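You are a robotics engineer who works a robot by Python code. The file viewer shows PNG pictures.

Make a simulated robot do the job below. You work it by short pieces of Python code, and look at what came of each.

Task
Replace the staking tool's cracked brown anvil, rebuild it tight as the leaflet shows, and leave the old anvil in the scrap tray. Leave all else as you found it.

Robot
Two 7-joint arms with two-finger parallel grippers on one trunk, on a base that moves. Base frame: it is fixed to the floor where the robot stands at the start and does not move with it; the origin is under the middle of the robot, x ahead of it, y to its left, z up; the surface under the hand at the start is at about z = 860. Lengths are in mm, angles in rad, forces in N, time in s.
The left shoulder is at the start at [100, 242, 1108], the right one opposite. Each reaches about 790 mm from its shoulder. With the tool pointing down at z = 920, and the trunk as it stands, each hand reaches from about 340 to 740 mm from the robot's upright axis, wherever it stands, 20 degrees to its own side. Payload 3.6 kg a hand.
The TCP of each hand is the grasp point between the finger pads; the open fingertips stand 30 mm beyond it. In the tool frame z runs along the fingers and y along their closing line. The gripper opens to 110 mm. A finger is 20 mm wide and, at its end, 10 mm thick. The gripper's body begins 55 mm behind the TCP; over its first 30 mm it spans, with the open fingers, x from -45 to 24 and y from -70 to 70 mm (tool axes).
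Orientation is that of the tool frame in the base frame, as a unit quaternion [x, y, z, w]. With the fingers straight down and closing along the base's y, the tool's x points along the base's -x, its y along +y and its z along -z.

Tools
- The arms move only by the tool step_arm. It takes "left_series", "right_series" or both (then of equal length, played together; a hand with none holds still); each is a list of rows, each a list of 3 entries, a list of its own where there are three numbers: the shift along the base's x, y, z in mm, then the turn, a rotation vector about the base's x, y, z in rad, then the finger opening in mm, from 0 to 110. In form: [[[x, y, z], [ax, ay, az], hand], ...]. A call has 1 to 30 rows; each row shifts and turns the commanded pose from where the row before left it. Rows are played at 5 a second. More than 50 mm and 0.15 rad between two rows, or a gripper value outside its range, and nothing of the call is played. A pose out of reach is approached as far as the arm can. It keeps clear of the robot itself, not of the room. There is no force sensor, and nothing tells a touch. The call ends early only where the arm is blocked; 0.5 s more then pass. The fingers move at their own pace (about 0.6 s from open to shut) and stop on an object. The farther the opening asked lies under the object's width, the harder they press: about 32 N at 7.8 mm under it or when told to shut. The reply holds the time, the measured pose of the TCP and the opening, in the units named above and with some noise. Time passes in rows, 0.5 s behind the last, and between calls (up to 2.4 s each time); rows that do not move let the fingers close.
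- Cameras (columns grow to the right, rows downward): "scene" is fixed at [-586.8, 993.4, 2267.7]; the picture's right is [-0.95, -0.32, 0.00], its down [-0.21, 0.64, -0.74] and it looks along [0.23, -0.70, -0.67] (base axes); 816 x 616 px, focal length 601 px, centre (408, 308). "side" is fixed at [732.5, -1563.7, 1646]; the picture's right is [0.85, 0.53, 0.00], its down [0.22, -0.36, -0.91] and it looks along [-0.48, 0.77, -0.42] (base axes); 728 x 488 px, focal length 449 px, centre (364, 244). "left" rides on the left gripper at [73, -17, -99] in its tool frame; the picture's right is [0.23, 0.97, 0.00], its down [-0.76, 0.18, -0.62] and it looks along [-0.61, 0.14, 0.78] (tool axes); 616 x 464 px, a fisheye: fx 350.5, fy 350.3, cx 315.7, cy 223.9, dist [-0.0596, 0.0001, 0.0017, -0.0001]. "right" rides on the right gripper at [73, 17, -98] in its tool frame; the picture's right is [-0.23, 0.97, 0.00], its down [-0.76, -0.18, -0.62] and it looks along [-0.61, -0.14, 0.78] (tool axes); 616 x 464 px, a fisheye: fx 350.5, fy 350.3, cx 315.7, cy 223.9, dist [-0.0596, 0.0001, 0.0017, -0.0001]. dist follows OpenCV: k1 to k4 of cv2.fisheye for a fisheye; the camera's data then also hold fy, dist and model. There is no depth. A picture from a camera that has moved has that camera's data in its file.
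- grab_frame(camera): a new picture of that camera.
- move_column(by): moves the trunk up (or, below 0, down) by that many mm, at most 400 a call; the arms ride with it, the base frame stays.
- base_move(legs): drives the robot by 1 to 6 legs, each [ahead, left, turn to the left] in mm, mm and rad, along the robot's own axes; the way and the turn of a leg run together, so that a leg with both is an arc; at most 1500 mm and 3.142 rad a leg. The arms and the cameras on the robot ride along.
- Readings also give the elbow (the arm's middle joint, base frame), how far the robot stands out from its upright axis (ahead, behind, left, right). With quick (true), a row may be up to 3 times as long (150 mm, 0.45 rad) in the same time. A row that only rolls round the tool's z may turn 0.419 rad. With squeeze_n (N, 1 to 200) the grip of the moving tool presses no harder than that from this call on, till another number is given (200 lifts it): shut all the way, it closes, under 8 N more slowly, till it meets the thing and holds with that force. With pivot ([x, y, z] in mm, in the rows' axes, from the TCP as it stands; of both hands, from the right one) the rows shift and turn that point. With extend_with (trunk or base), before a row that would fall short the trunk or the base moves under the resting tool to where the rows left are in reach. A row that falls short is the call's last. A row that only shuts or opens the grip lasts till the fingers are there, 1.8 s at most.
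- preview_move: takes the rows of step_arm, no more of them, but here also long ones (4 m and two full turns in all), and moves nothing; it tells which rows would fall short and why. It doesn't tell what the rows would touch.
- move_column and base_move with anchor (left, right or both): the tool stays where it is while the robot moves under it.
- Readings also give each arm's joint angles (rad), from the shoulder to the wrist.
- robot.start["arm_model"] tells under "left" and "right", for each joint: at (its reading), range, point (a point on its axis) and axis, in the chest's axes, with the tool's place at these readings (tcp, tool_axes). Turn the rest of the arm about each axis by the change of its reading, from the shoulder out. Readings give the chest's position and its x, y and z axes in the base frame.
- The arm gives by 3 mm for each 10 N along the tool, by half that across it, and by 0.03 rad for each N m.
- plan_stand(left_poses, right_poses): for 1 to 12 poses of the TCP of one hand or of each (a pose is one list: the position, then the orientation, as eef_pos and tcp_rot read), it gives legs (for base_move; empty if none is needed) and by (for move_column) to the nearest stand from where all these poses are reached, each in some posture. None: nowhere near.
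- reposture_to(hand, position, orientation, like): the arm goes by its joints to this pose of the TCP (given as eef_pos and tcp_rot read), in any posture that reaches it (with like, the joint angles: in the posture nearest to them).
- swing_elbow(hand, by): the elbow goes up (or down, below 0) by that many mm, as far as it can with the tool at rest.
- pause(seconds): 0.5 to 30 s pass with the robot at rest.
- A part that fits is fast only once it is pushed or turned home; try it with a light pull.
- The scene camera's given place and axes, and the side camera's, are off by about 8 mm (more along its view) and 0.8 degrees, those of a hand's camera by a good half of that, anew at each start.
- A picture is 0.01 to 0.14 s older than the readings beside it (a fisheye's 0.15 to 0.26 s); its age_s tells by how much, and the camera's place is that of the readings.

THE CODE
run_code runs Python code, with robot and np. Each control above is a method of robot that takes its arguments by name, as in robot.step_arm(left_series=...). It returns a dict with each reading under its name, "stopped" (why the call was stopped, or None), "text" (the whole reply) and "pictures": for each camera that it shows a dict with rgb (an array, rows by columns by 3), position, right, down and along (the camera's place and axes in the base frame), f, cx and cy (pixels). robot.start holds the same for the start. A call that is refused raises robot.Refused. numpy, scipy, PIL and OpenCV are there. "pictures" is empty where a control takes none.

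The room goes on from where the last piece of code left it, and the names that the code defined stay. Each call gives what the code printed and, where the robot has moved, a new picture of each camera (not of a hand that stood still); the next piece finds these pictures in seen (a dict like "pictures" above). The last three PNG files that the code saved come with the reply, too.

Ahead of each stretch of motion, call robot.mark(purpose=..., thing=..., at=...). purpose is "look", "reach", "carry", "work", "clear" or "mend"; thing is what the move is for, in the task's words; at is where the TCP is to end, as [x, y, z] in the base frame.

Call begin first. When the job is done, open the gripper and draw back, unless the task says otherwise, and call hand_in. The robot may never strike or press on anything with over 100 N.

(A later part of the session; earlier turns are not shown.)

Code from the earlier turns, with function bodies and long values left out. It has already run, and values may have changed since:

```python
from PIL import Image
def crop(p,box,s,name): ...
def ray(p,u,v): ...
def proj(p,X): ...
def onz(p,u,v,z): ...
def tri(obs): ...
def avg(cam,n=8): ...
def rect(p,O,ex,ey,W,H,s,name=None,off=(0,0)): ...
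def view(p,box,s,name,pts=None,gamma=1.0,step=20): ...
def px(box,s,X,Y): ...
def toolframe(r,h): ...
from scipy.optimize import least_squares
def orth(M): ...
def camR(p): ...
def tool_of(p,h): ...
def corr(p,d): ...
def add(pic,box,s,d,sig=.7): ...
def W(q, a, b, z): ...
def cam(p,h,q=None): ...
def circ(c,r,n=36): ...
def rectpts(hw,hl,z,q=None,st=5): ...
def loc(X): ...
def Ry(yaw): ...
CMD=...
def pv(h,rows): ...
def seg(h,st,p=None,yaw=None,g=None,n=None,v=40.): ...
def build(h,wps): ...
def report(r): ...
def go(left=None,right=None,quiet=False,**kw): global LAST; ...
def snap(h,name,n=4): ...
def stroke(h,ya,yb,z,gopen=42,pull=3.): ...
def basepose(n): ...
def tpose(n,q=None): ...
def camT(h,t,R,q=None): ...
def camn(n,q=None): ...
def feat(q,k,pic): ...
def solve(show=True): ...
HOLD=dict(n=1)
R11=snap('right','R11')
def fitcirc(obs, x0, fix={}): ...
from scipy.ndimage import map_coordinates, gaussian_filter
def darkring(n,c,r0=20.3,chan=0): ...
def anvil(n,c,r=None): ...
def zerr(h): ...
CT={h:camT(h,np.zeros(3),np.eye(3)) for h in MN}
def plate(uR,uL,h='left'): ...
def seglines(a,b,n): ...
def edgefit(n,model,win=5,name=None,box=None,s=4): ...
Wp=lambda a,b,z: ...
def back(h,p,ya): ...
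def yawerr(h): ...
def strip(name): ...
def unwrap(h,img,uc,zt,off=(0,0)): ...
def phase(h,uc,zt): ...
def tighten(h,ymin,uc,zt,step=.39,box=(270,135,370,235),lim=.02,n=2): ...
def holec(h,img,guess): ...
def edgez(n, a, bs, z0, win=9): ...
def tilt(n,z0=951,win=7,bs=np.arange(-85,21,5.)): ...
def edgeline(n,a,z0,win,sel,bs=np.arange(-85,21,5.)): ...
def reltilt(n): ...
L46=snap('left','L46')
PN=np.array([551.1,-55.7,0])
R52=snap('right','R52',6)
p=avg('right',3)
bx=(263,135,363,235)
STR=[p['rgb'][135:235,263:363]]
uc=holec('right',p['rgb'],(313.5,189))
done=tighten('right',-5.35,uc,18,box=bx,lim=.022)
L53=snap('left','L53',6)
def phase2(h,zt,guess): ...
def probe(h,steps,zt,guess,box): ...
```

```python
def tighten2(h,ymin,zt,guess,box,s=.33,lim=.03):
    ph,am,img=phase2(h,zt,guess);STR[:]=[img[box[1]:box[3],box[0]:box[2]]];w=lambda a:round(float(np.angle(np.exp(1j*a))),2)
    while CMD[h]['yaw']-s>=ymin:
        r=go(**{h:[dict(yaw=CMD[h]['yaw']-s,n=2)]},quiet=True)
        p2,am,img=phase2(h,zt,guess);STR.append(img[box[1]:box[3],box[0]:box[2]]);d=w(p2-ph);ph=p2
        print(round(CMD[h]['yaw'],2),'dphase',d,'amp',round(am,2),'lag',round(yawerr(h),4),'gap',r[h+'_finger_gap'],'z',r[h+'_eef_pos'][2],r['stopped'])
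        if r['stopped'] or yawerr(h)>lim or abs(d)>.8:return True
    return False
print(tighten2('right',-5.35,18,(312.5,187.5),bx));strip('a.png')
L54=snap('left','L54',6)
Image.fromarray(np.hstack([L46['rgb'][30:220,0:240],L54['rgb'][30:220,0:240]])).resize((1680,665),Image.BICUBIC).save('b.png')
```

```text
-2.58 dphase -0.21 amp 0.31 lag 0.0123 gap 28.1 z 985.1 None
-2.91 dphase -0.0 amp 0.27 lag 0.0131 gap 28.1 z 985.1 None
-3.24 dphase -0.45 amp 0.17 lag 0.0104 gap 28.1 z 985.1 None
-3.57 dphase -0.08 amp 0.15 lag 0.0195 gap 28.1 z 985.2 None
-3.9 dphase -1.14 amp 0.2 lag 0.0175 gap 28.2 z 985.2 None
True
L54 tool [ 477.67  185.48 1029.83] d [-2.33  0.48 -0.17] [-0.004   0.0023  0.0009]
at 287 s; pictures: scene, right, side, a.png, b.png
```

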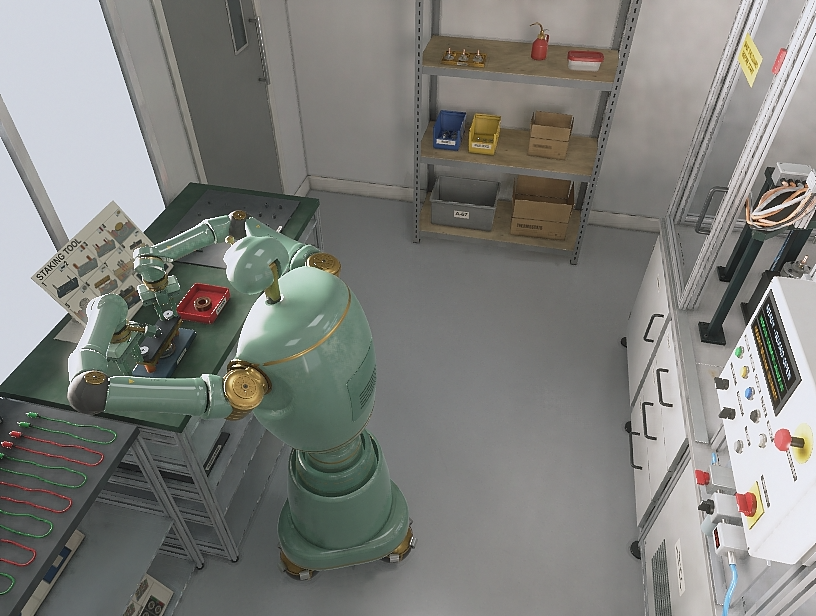

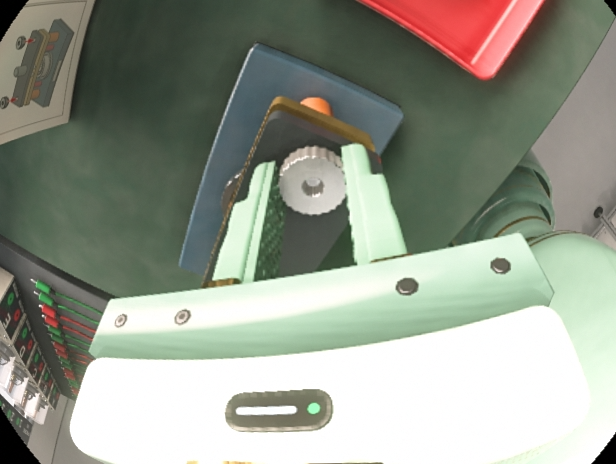

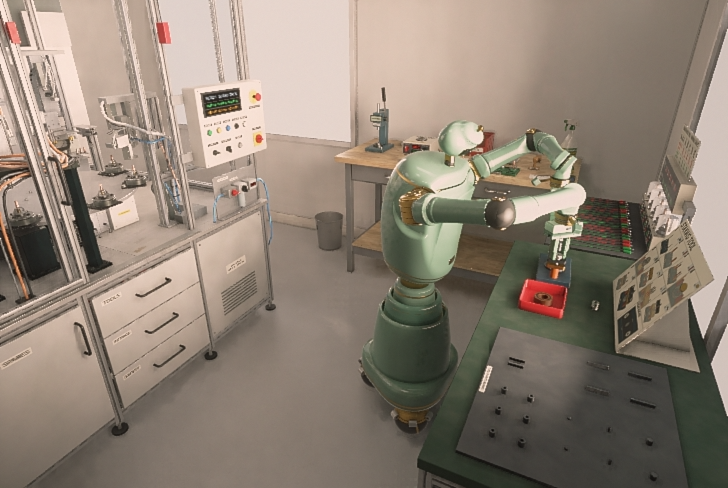

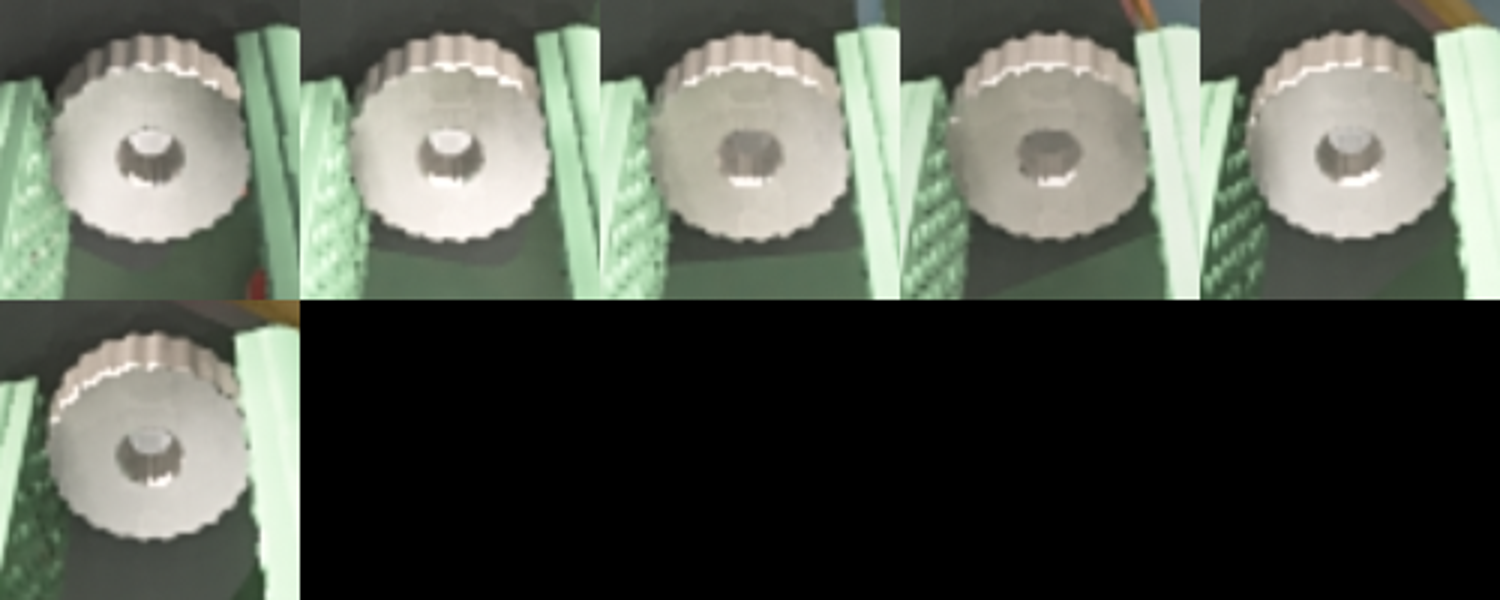

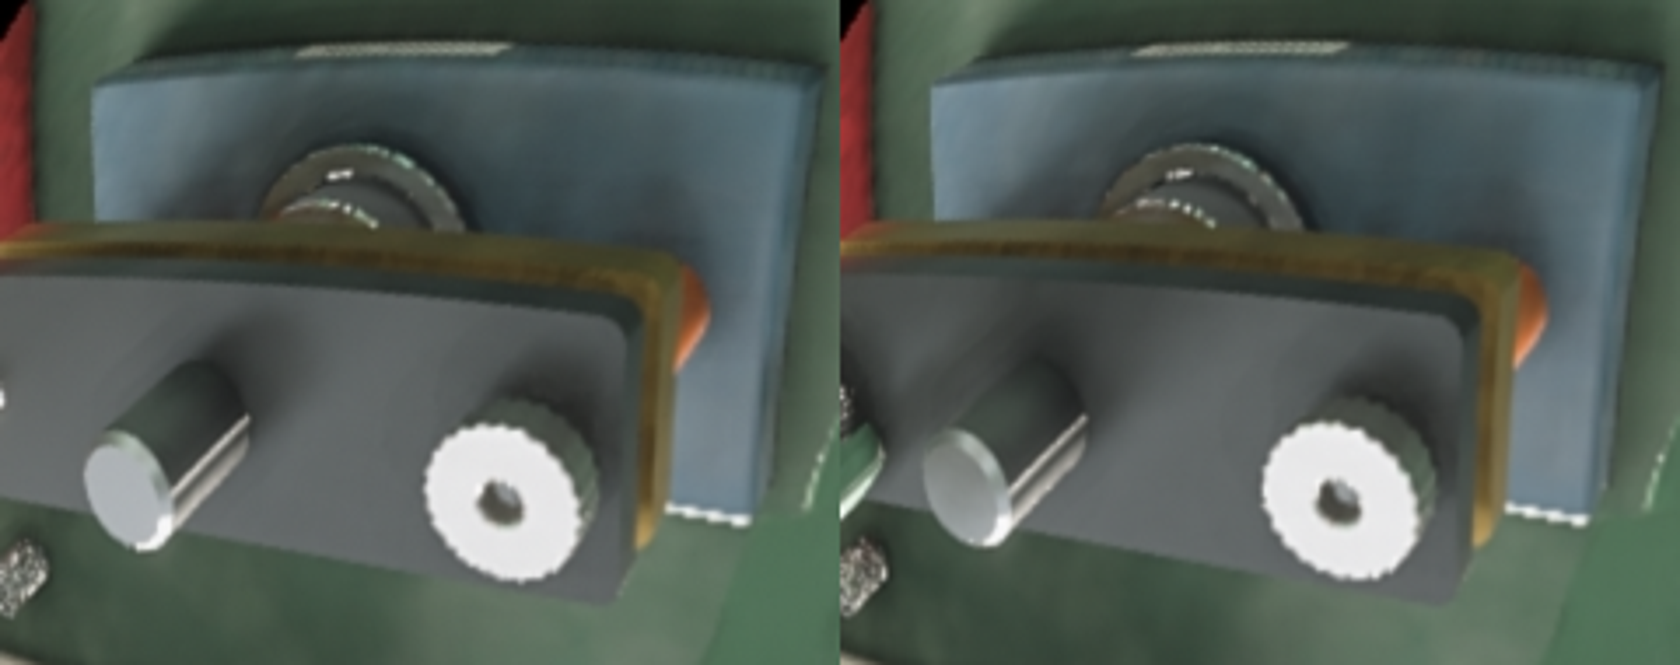

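```python
probe('right',[.07,.07],18,(312.5,186.5),bx);strip('a.png')
```

```text
start phase 1.27 0.2
-3.97 dphase -0.19 full slip would be +- 1.68 amp 0.27 lag 0.0254 gap 28.2 z 985.2 None
-4.04 dphase -0.22 full slip would be +- 1.68 amp 0.23 lag 0.0185 gap 28.2 z 985.2 None
at 291 s; pictures: scene, right, side, a.png
```

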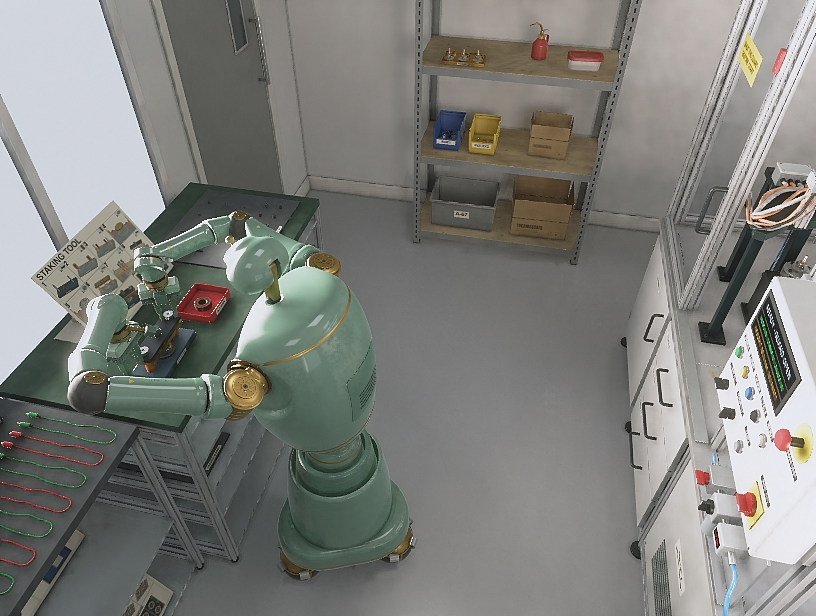

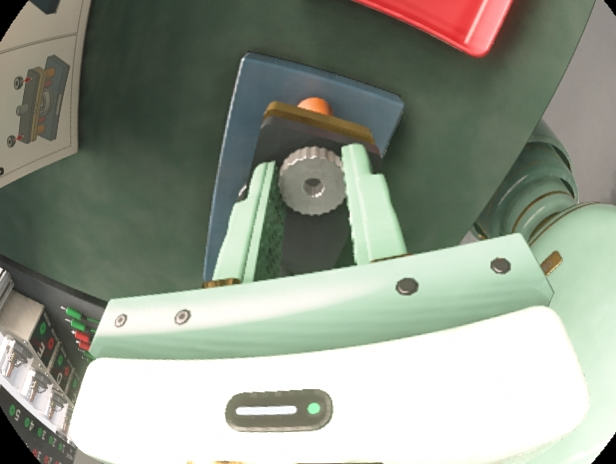

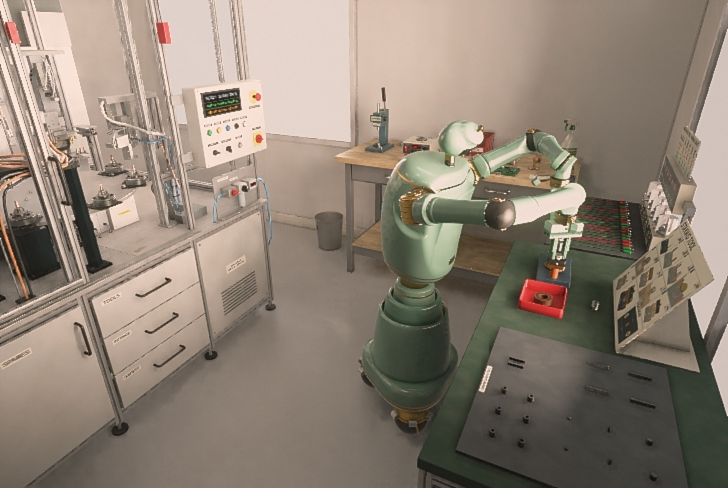

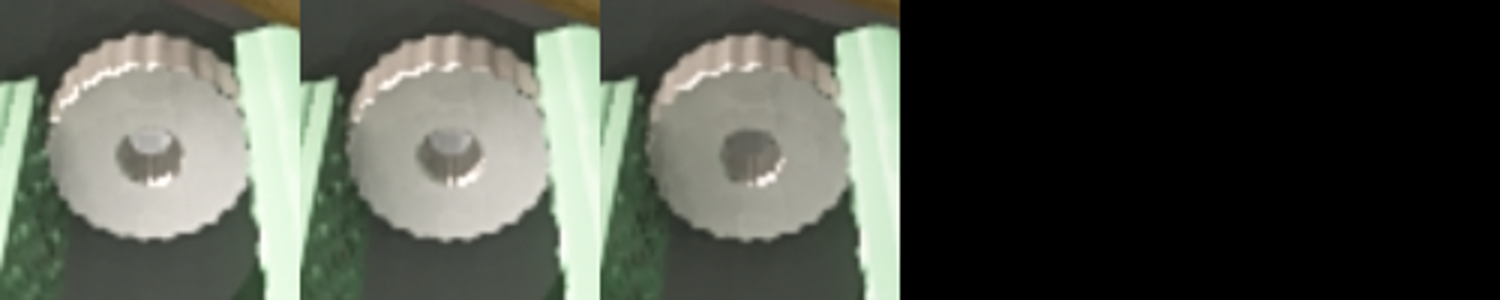

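```python
def tighten3(h,ymin,zt,guess,box,s=.2,lim=.05,frac=.6):
    ph,am,img=phase2(h,zt,guess);STR[:]=[img[box[1]:box[3],box[0]:box[2]]]
    while CMD[h]['yaw']-s>=ymin:
        r=go(**{h:[dict(yaw=CMD[h]['yaw']-s,n=2)]},quiet=True)
        p2,am,img=phase2(h,zt,guess);STR.append(img[box[1]:box[3],box[0]:box[2]]);d=((ph-p2+.8)%(2*np.pi)-.8)/24/s;ph=p2
        print(round(CMD[h]['yaw'],2),'slip share',round(d,2),'amp',round(am,2),'lag',round(yawerr(h),4),'gap',r[h+'_finger_gap'],'z',r[h+'_eef_pos'][2],r['stopped'])
        if r['stopped'] or yawerr(h)>lim or d>frac:return True
    return False
print(tighten3('right',-5.45,18,(312.5,186.5),bx));strip('a.png')
L55=snap('left','L55',6)
Image.fromarray(np.hstack([L46['rgb'][30:220,0:240],L55['rgb'][30:220,0:240]])).resize((1680,665),Image.BICUBIC).save('b.png')
```

```text
-4.24 slip share 0.27 amp 0.13 lag 0.0189 gap 28.6 z 985.4 None
-4.44 slip share 1.08 amp 0.13 lag 0.007 gap 28.9 z 985.6 None
True
L55 tool [ 478.84  185.12 1030.33] d [-1.16  0.12  0.33] [-0.0031 -0.0002  0.0001]
at 295 s; pictures: scene, right, side, a.png, b.png
```

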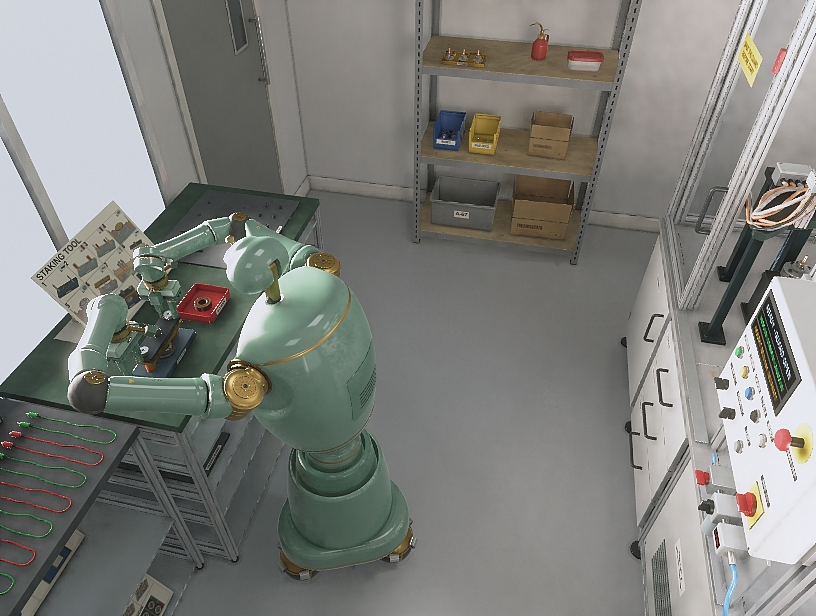

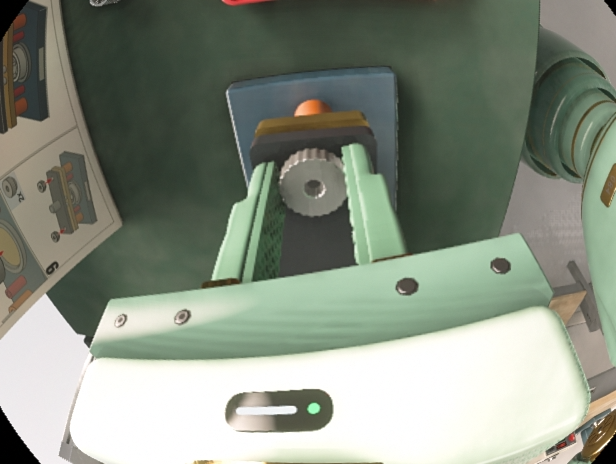

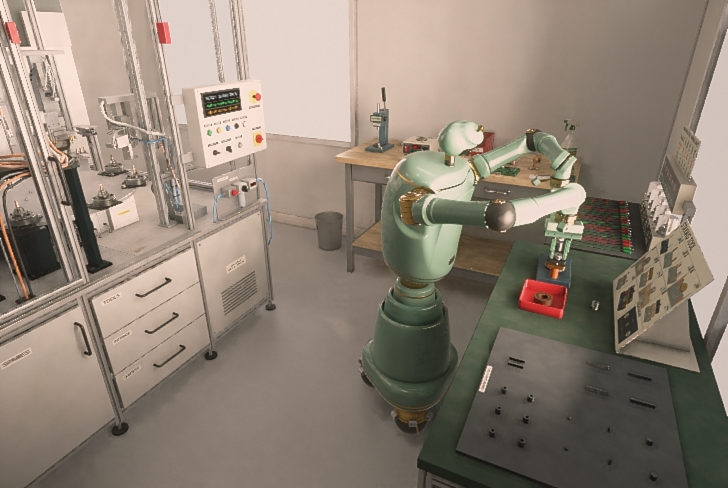

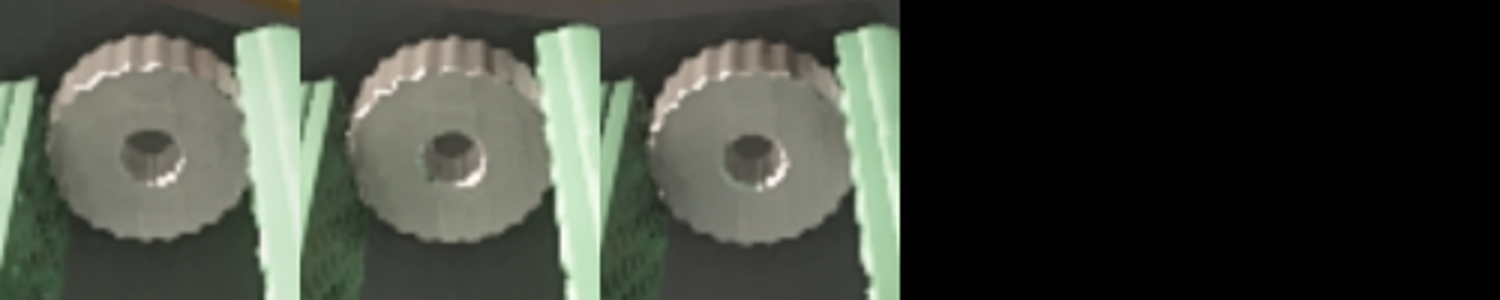

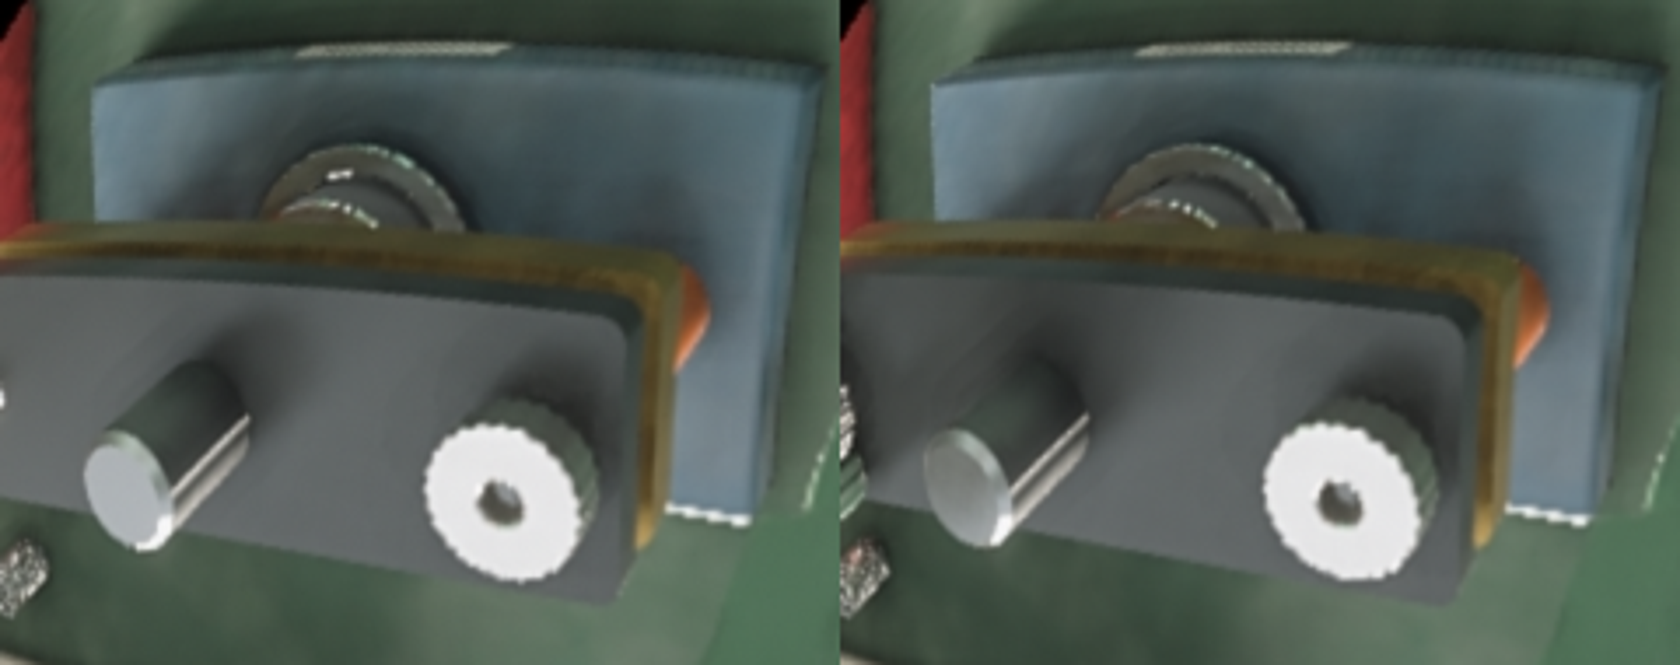

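```python
tighten3('right',-5.1,18,(313,188),bx,frac=9);strip('a.png')
```

```text
-4.64 slip share 0.73 amp 0.17 lag 0.0182 gap 28.5 z 986.5 None
-4.84 slip share 1.01 amp 0.25 lag 0.0201 gap 28.9 z 986.2 None
-5.04 slip share 1.02 amp 0.19 lag 0.0122 gap 28.9 z 984.6 None
at 297 s; pictures: scene, right, side, a.png
```

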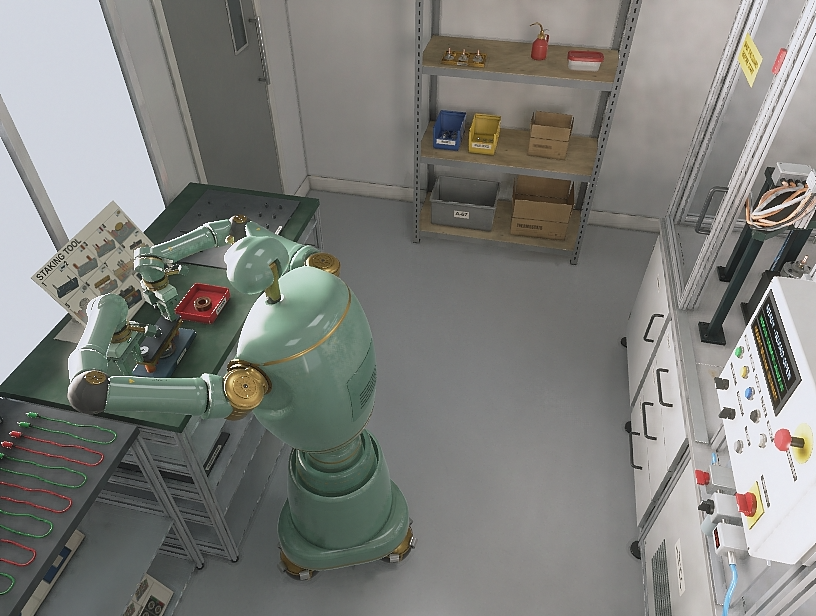

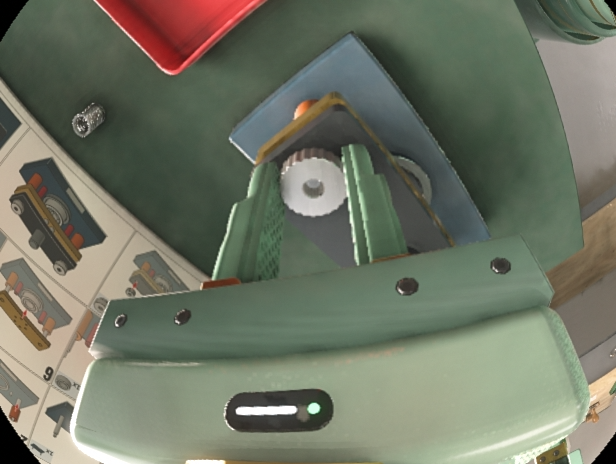

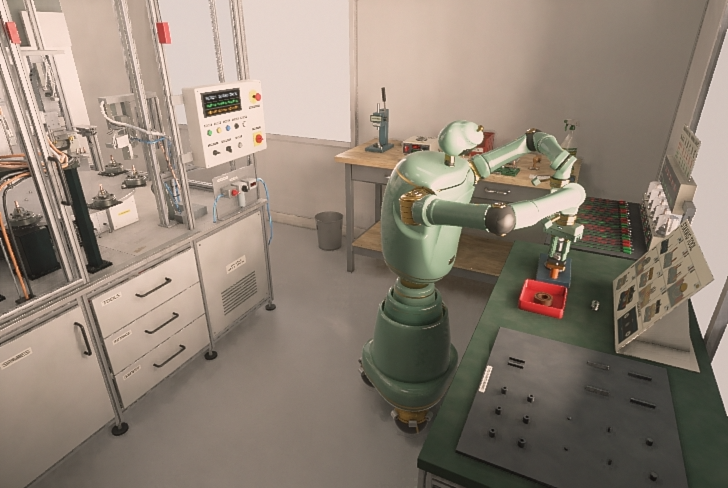

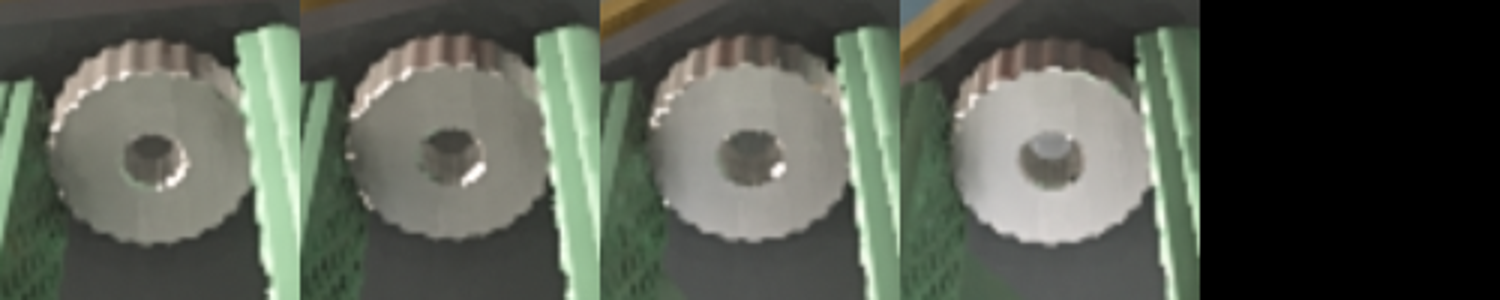

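```python
robot.mark(purpose='clear',thing='right thumb nut',at=[525,-165,1060])
r=go(right=[dict(g=48),dict(p=[551,-56,1015],n=2),dict(p=[525,-165,1060],g=80,n=3)],quiet=True)
robot.mark(purpose='reach',thing='left thumb nut',at=[528,97,984.5])
r=go(left=[dict(p=[522,108,1018],n=3),dict(p=[528.6,97.1,1005],g=44,n=2),dict(p=[528.6,97.1,984.5],n=2),dict(g=0)])
R56=snap('right','R56',6);p=avg('left',3);ucL=holec('left',p['rgb'],(319.5,193));print(ucL)
view(p,(200,90,440,300),4,'b.png',gamma=.8)
if 27<r['left_finger_gap']<31:
    robot.mark(purpose='work',thing='left thumb nut',at=[528,97,984.5])
    print(tighten3('left',-2.0,17.8,ucL,(270,135,370,235)));strip('a.png')
R57=snap('right','R57',6)
Image.fromarray(np.hstack([R56['rgb'][100:300,200:440],R57['rgb'][100:300,200:440]])).resize((1680,700),Image.BICUBIC).save('c.png')
```

```text
left cmd [528.6  97.1 984.5] 0.147 err [-1.3  1.6 -0.7] [-0.002  0.002 -0.001] gap 28.3 j [2.236, 0.408, -1.948, 1.628, 2.459, -1.637, 1.744]
right cmd [ 525. -165. 1060.] -5.04 err [-0.6 -2.3  0.1] [0.002 0.004 0.009] gap 79.9 j [2.133, 0.613, -1.574, 1.63, -2.035, 2.166, 2.176]
t 302.0 stopped None chest [82.3, 0.7, 1108.8]
R56 tool [ 524.6  -168.35 1060.71] d [-0.4  -3.35  0.71] [0.0015 0.0048 0.0106]
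(np.float64(319.0), np.float64(197.0))
-0.05 slip share 0.98 amp 0.22 lag 0.013 gap 29.1 z 984.0 None
True
R57 tool [ 524.6  -168.07 1060.69] d [-0.4  -3.07  0.69] [0.0013 0.0048 0.0108]
at 303 s; pictures: scene, right, left, side, b.png, a.png, c.png
```

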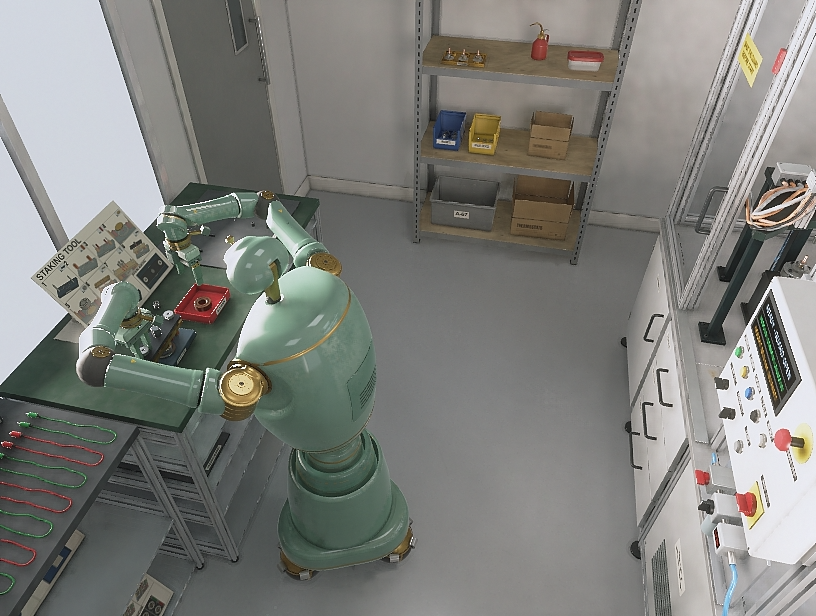

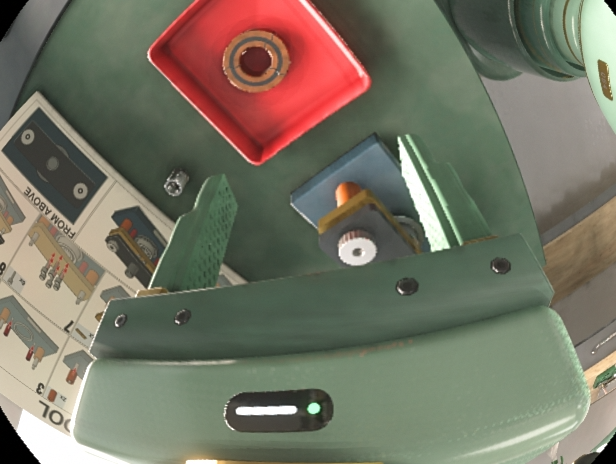

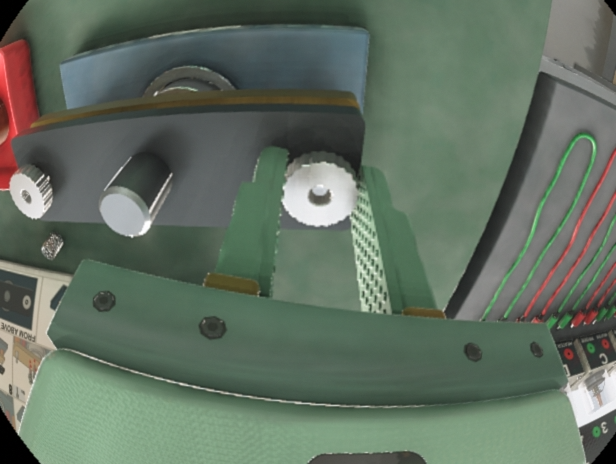

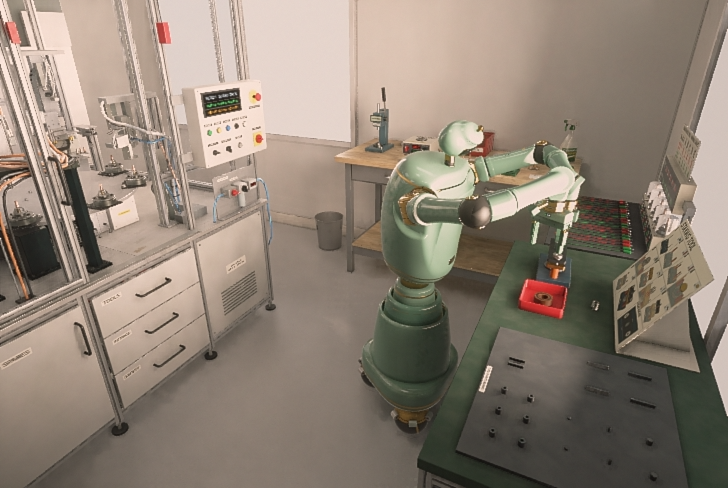

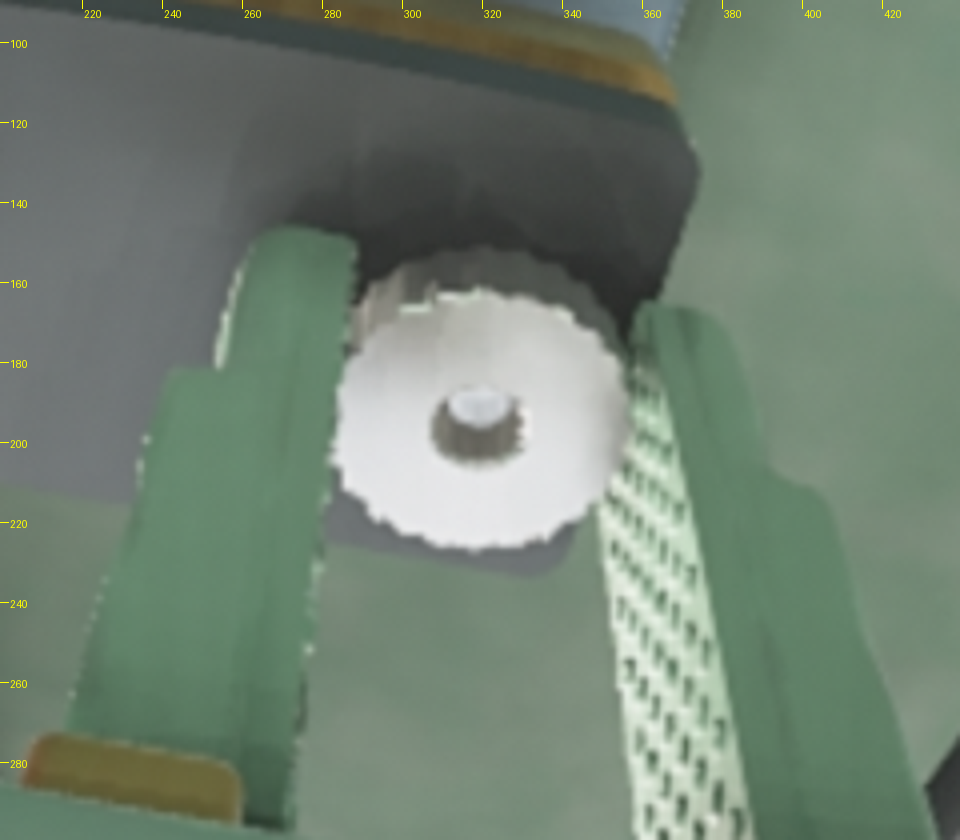

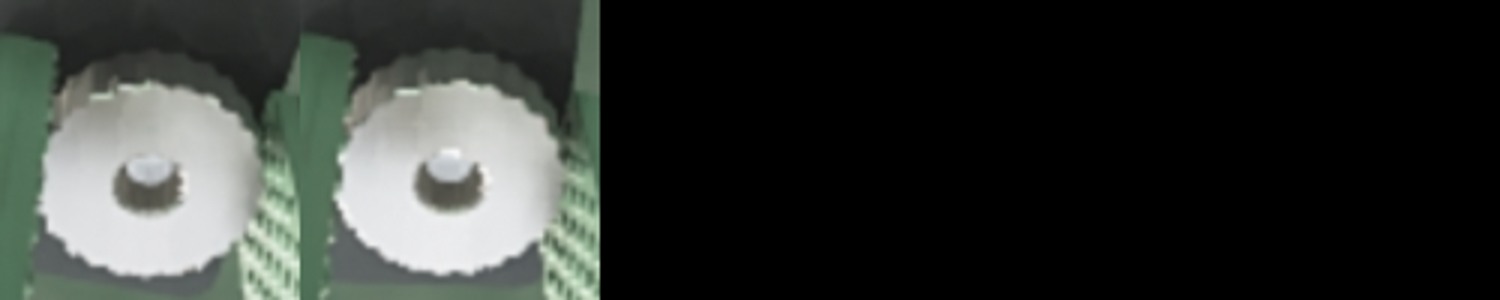

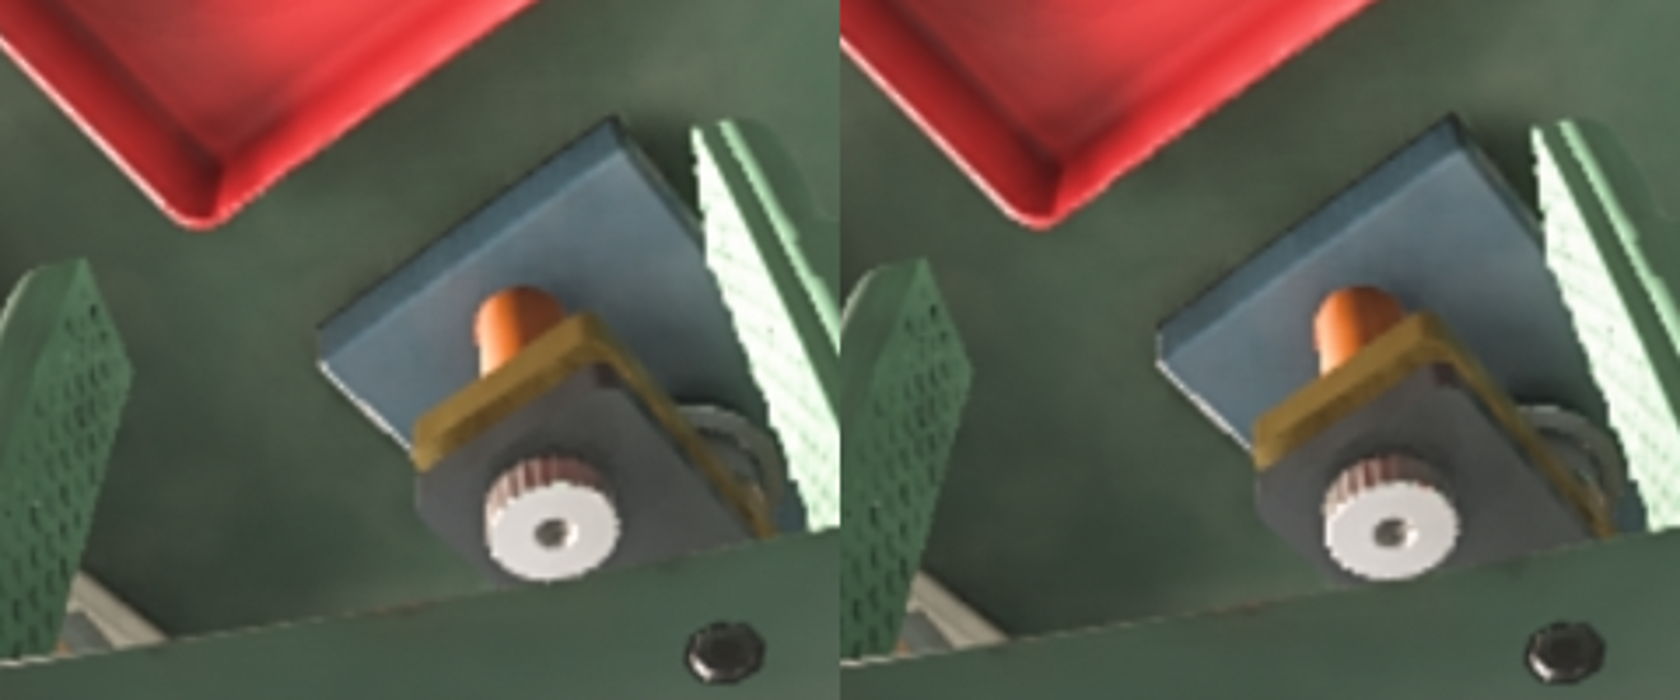

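```python
print(CMD)
print(ucL)
p = robot.grab_frame(camera='left')
print(p['text'][:1500])
from PIL import Image
Image.fromarray(p['pictures']['left']['rgb']).save('cur_left.png')
```

```text
{'left': {'p': array([528.6,  97.1, 984.5]), 'yaw': -0.052999999999999714, 'g': 0.0}, 'right': {'p': array([ 525., -165., 1060.]), 'yaw': -5.039999999999997, 'g': 80.0}}
(np.float64(319.0), np.float64(197.0))
taken
at 303 s; pictures: cur_left.png
```

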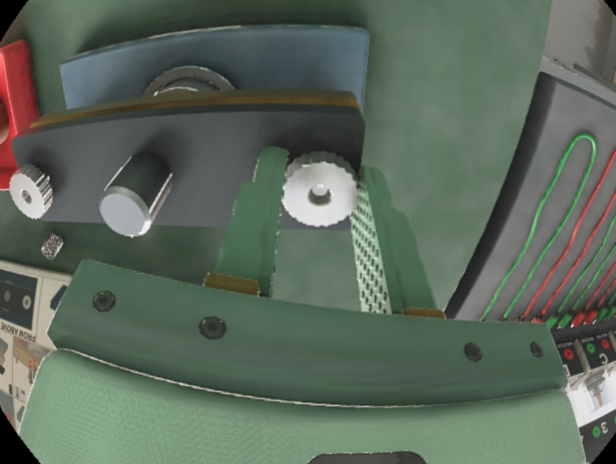

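```python
robot.mark(purpose='work',thing='left thumb nut',at=[528.6,97.1,984.5])
print(tighten3('left',-0.7,17.8,ucL,(270,135,370,235),frac=9))
strip('strip_l.png')
```

```text
-0.25 slip share 0.64 amp 0.19 lag 0.0043 gap 28.6 z 984.1 None
-0.45 slip share -0.03 amp 0.19 lag 0.0174 gap 28.7 z 984.1 None
-0.65 slip share 1.04 amp 0.32 lag 0.0101 gap 28.9 z 984.2 None
False
at 307 s; pictures: scene, left, side, strip_l.png
```

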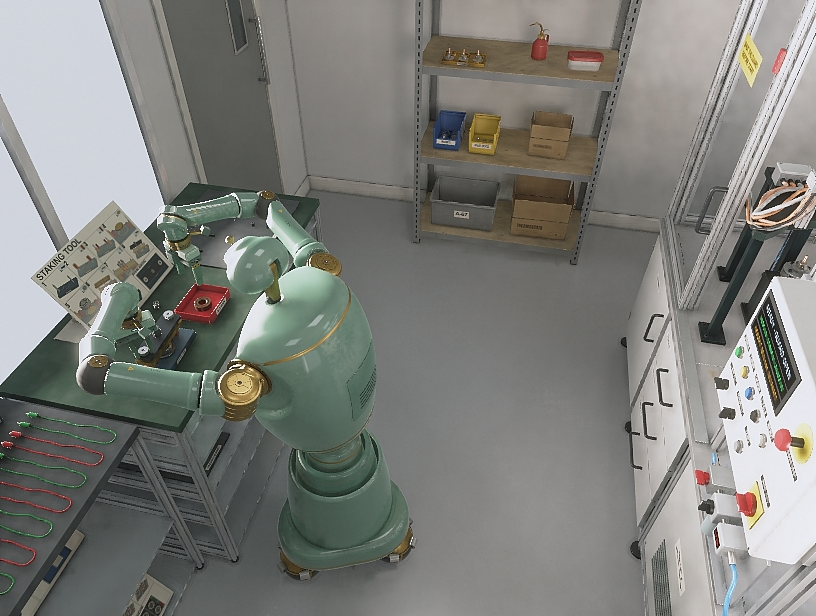

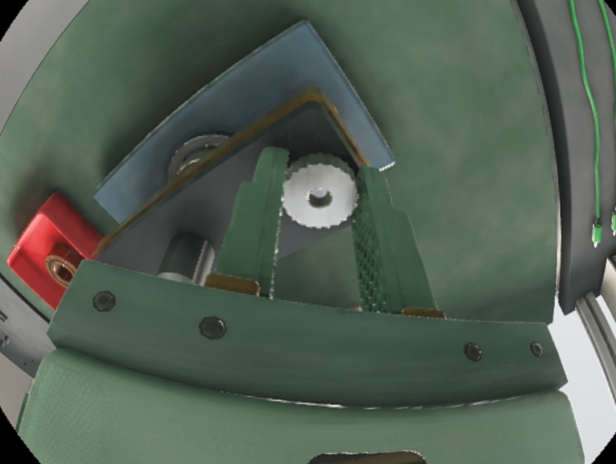

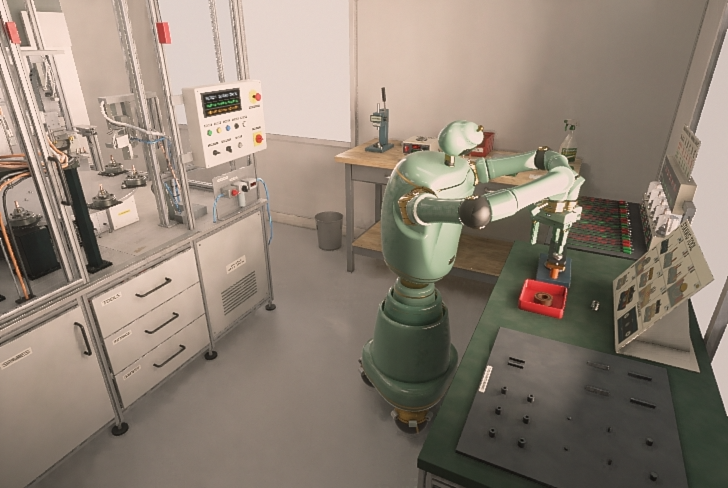

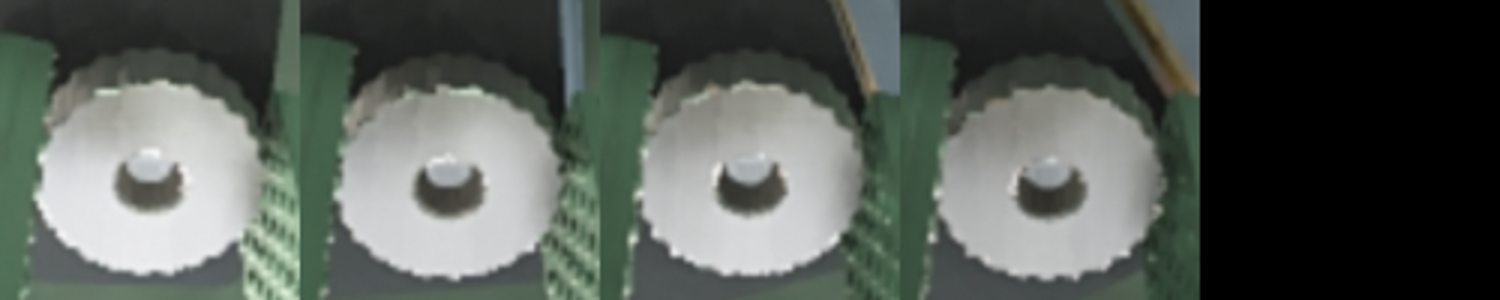

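```python
robot.mark(purpose='work',thing='left thumb nut',at=[528.6,97.1,984.5])
print(tighten3('left',-1.5,17.8,ucL,(270,135,370,235),frac=9))
strip('strip_l.png')
```

```text
-0.85 slip share 1.07 amp 0.31 lag 0.008 gap 28.1 z 984.2 None
-1.05 slip share 0.67 amp 0.25 lag 0.0192 gap 29.0 z 982.9 None
-1.25 slip share 0.89 amp 0.22 lag 0.0104 gap 28.8 z 983.0 None
-1.45 slip share 0.0 amp 0.2 lag 0.0195 gap 28.6 z 982.9 None
False
at 312 s; pictures: scene, left, side, strip_l.png
```

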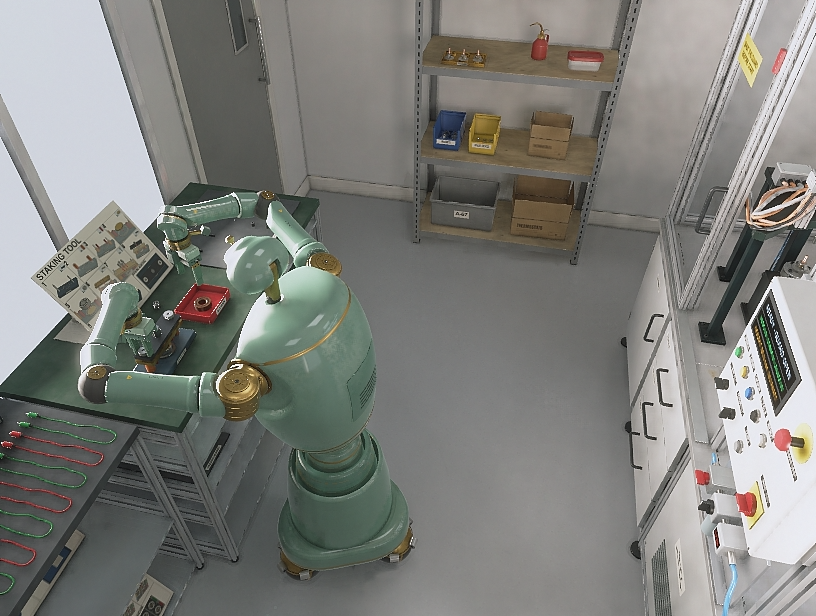

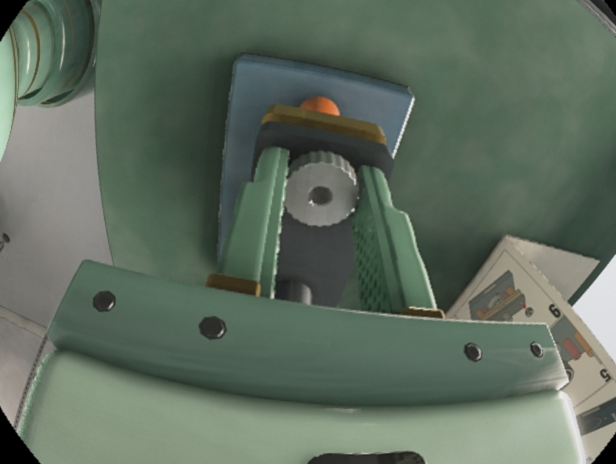

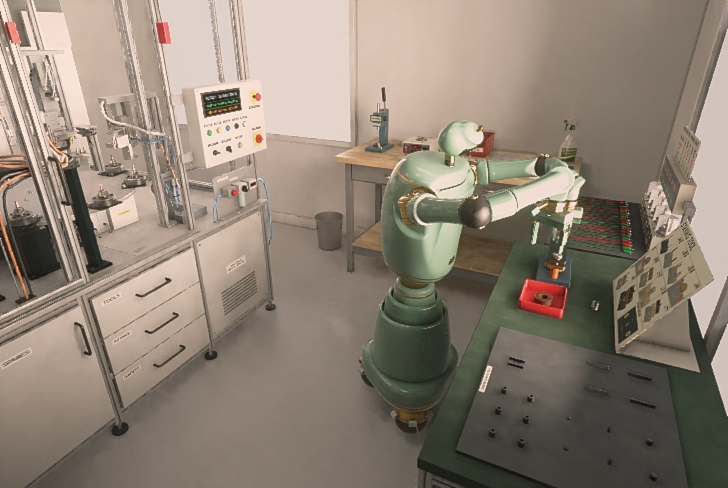

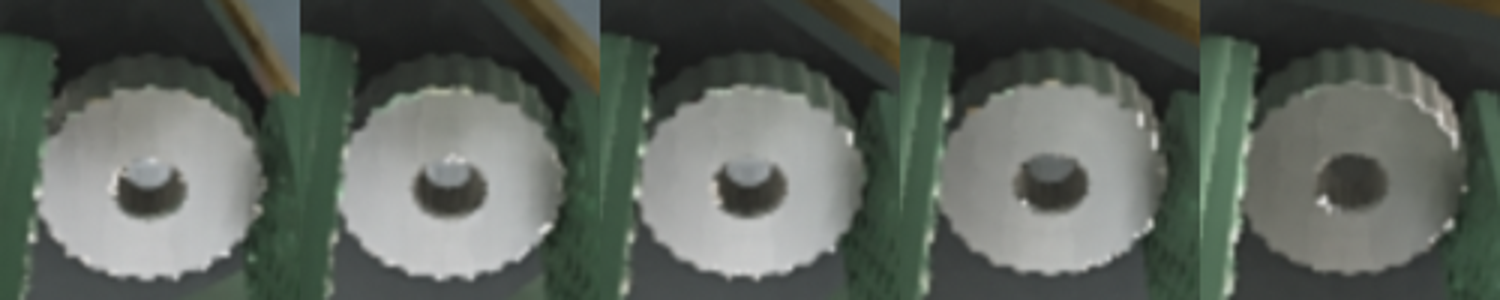

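```python
import cv2
print(len(STR), STR[0].shape, STR[0].dtype)
outs=[]
for im in STR:
    g=np.asarray(im,float).mean(2)
    hp=g-cv2.GaussianBlur(g,(0,0),3)
    o=np.clip(128+hp*30,0,255).astype(np.uint8)
    outs.append(cv2.resize(o,None,fx=3,fy=3,interpolation=cv2.INTER_CUBIC))
Image.fromarray(np.hstack(outs)).save('hp.png')
```

```text
5 (100, 100, 3) uint8
at 312 s; pictures: hp.png
```

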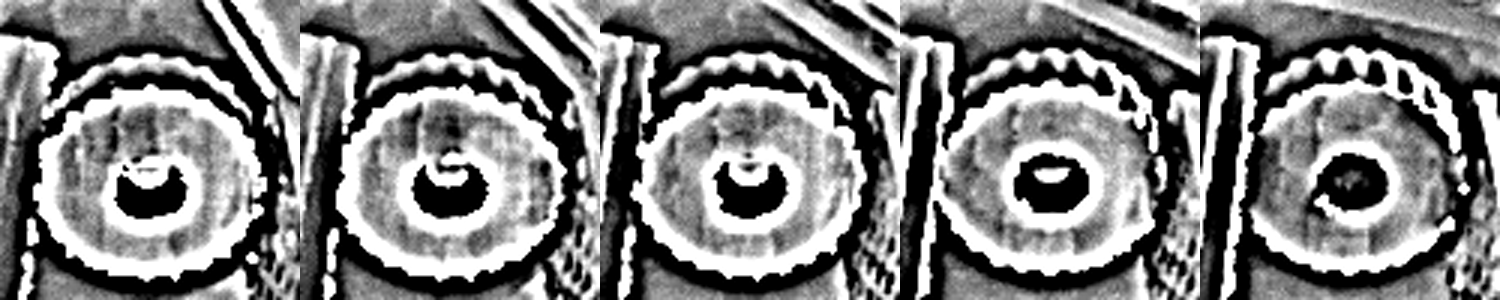

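```python
import os,glob
print(sorted(glob.glob('*.png'),key=os.path.getmtime)[-40:])
names=[k for k,v in globals().items() if isinstance(v,dict) and 'rgb' in v]
print(names)
fr=[robot.grab_frame(camera='left')['pictures']['left'] for _ in range(12)]
A0=np.mean([f['rgb'].astype(float) for f in fr],0)
g=A0.mean(2);hp=g-cv2.GaussianBlur(g,(0,0),3)
o=np.clip(128+hp*30,0,255).astype(np.uint8)
Image.fromarray(cv2.resize(o,None,fx=2,fy=2,interpolation=cv2.INTER_CUBIC)).save('hp.png')
Image.fromarray(cv2.resize(np.clip((A0[135:235,270:370]-40)*2,0,255).astype(np.uint8),None,fx=8,fy=8,interpolation=cv2.INTER_CUBIC)).save('nutz.png')
```

```text
['b.png', 'a.png', 'c.png', 'cur_left.png', 'strip_l.png', 'hp.png']
['S0', 'D0', 'L0', 'R0', 'CL', 'CR', 'CS', 'CD', 'L1', 'R1', 'S1', 'C', 'L2', 'L3', 'R3', 'L4', 'R4', 'L5', 'R5', 'L6', 'R6', 'L7', 'R7', 'L8', 'R8', 'D8', 'L9', 'L10', 'S10', 'R10', 'oldL', 'oldR', 'R11', 'R12', 'R13', 'R14', 'L15', 'R15', 'L16', 'R16', 'L17', 'R17', 'L18', 'R18', 'L19', 'R19', 'L20', 'R20', 'L21', 'R21', 'L22', 'R22', 'D22', 'L23', 'R23', 'D23', 'R24', 'R25', 'R26', 'R27', 'R28', 'R29', 'R30', 'R31', 'L31', 'L32', 'R32', 'L33', 'R33', 'L34', 'L35', 'R35', 'L36', 'R36', 'L37', 'L38', 'L39', 'R39', 'L40', 'L41', 'L42', 'L43', 'L44', 'R44', 'L45', 'R45', 'R46', 'L46', 'R47', 'R48', 'R49', 'R50', 'R51', 'R52', 'L52', 'L53', 'L54', 'L55', 'R56', 'R57']
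at 312 s; pictures: hp.png, nutz.png
```

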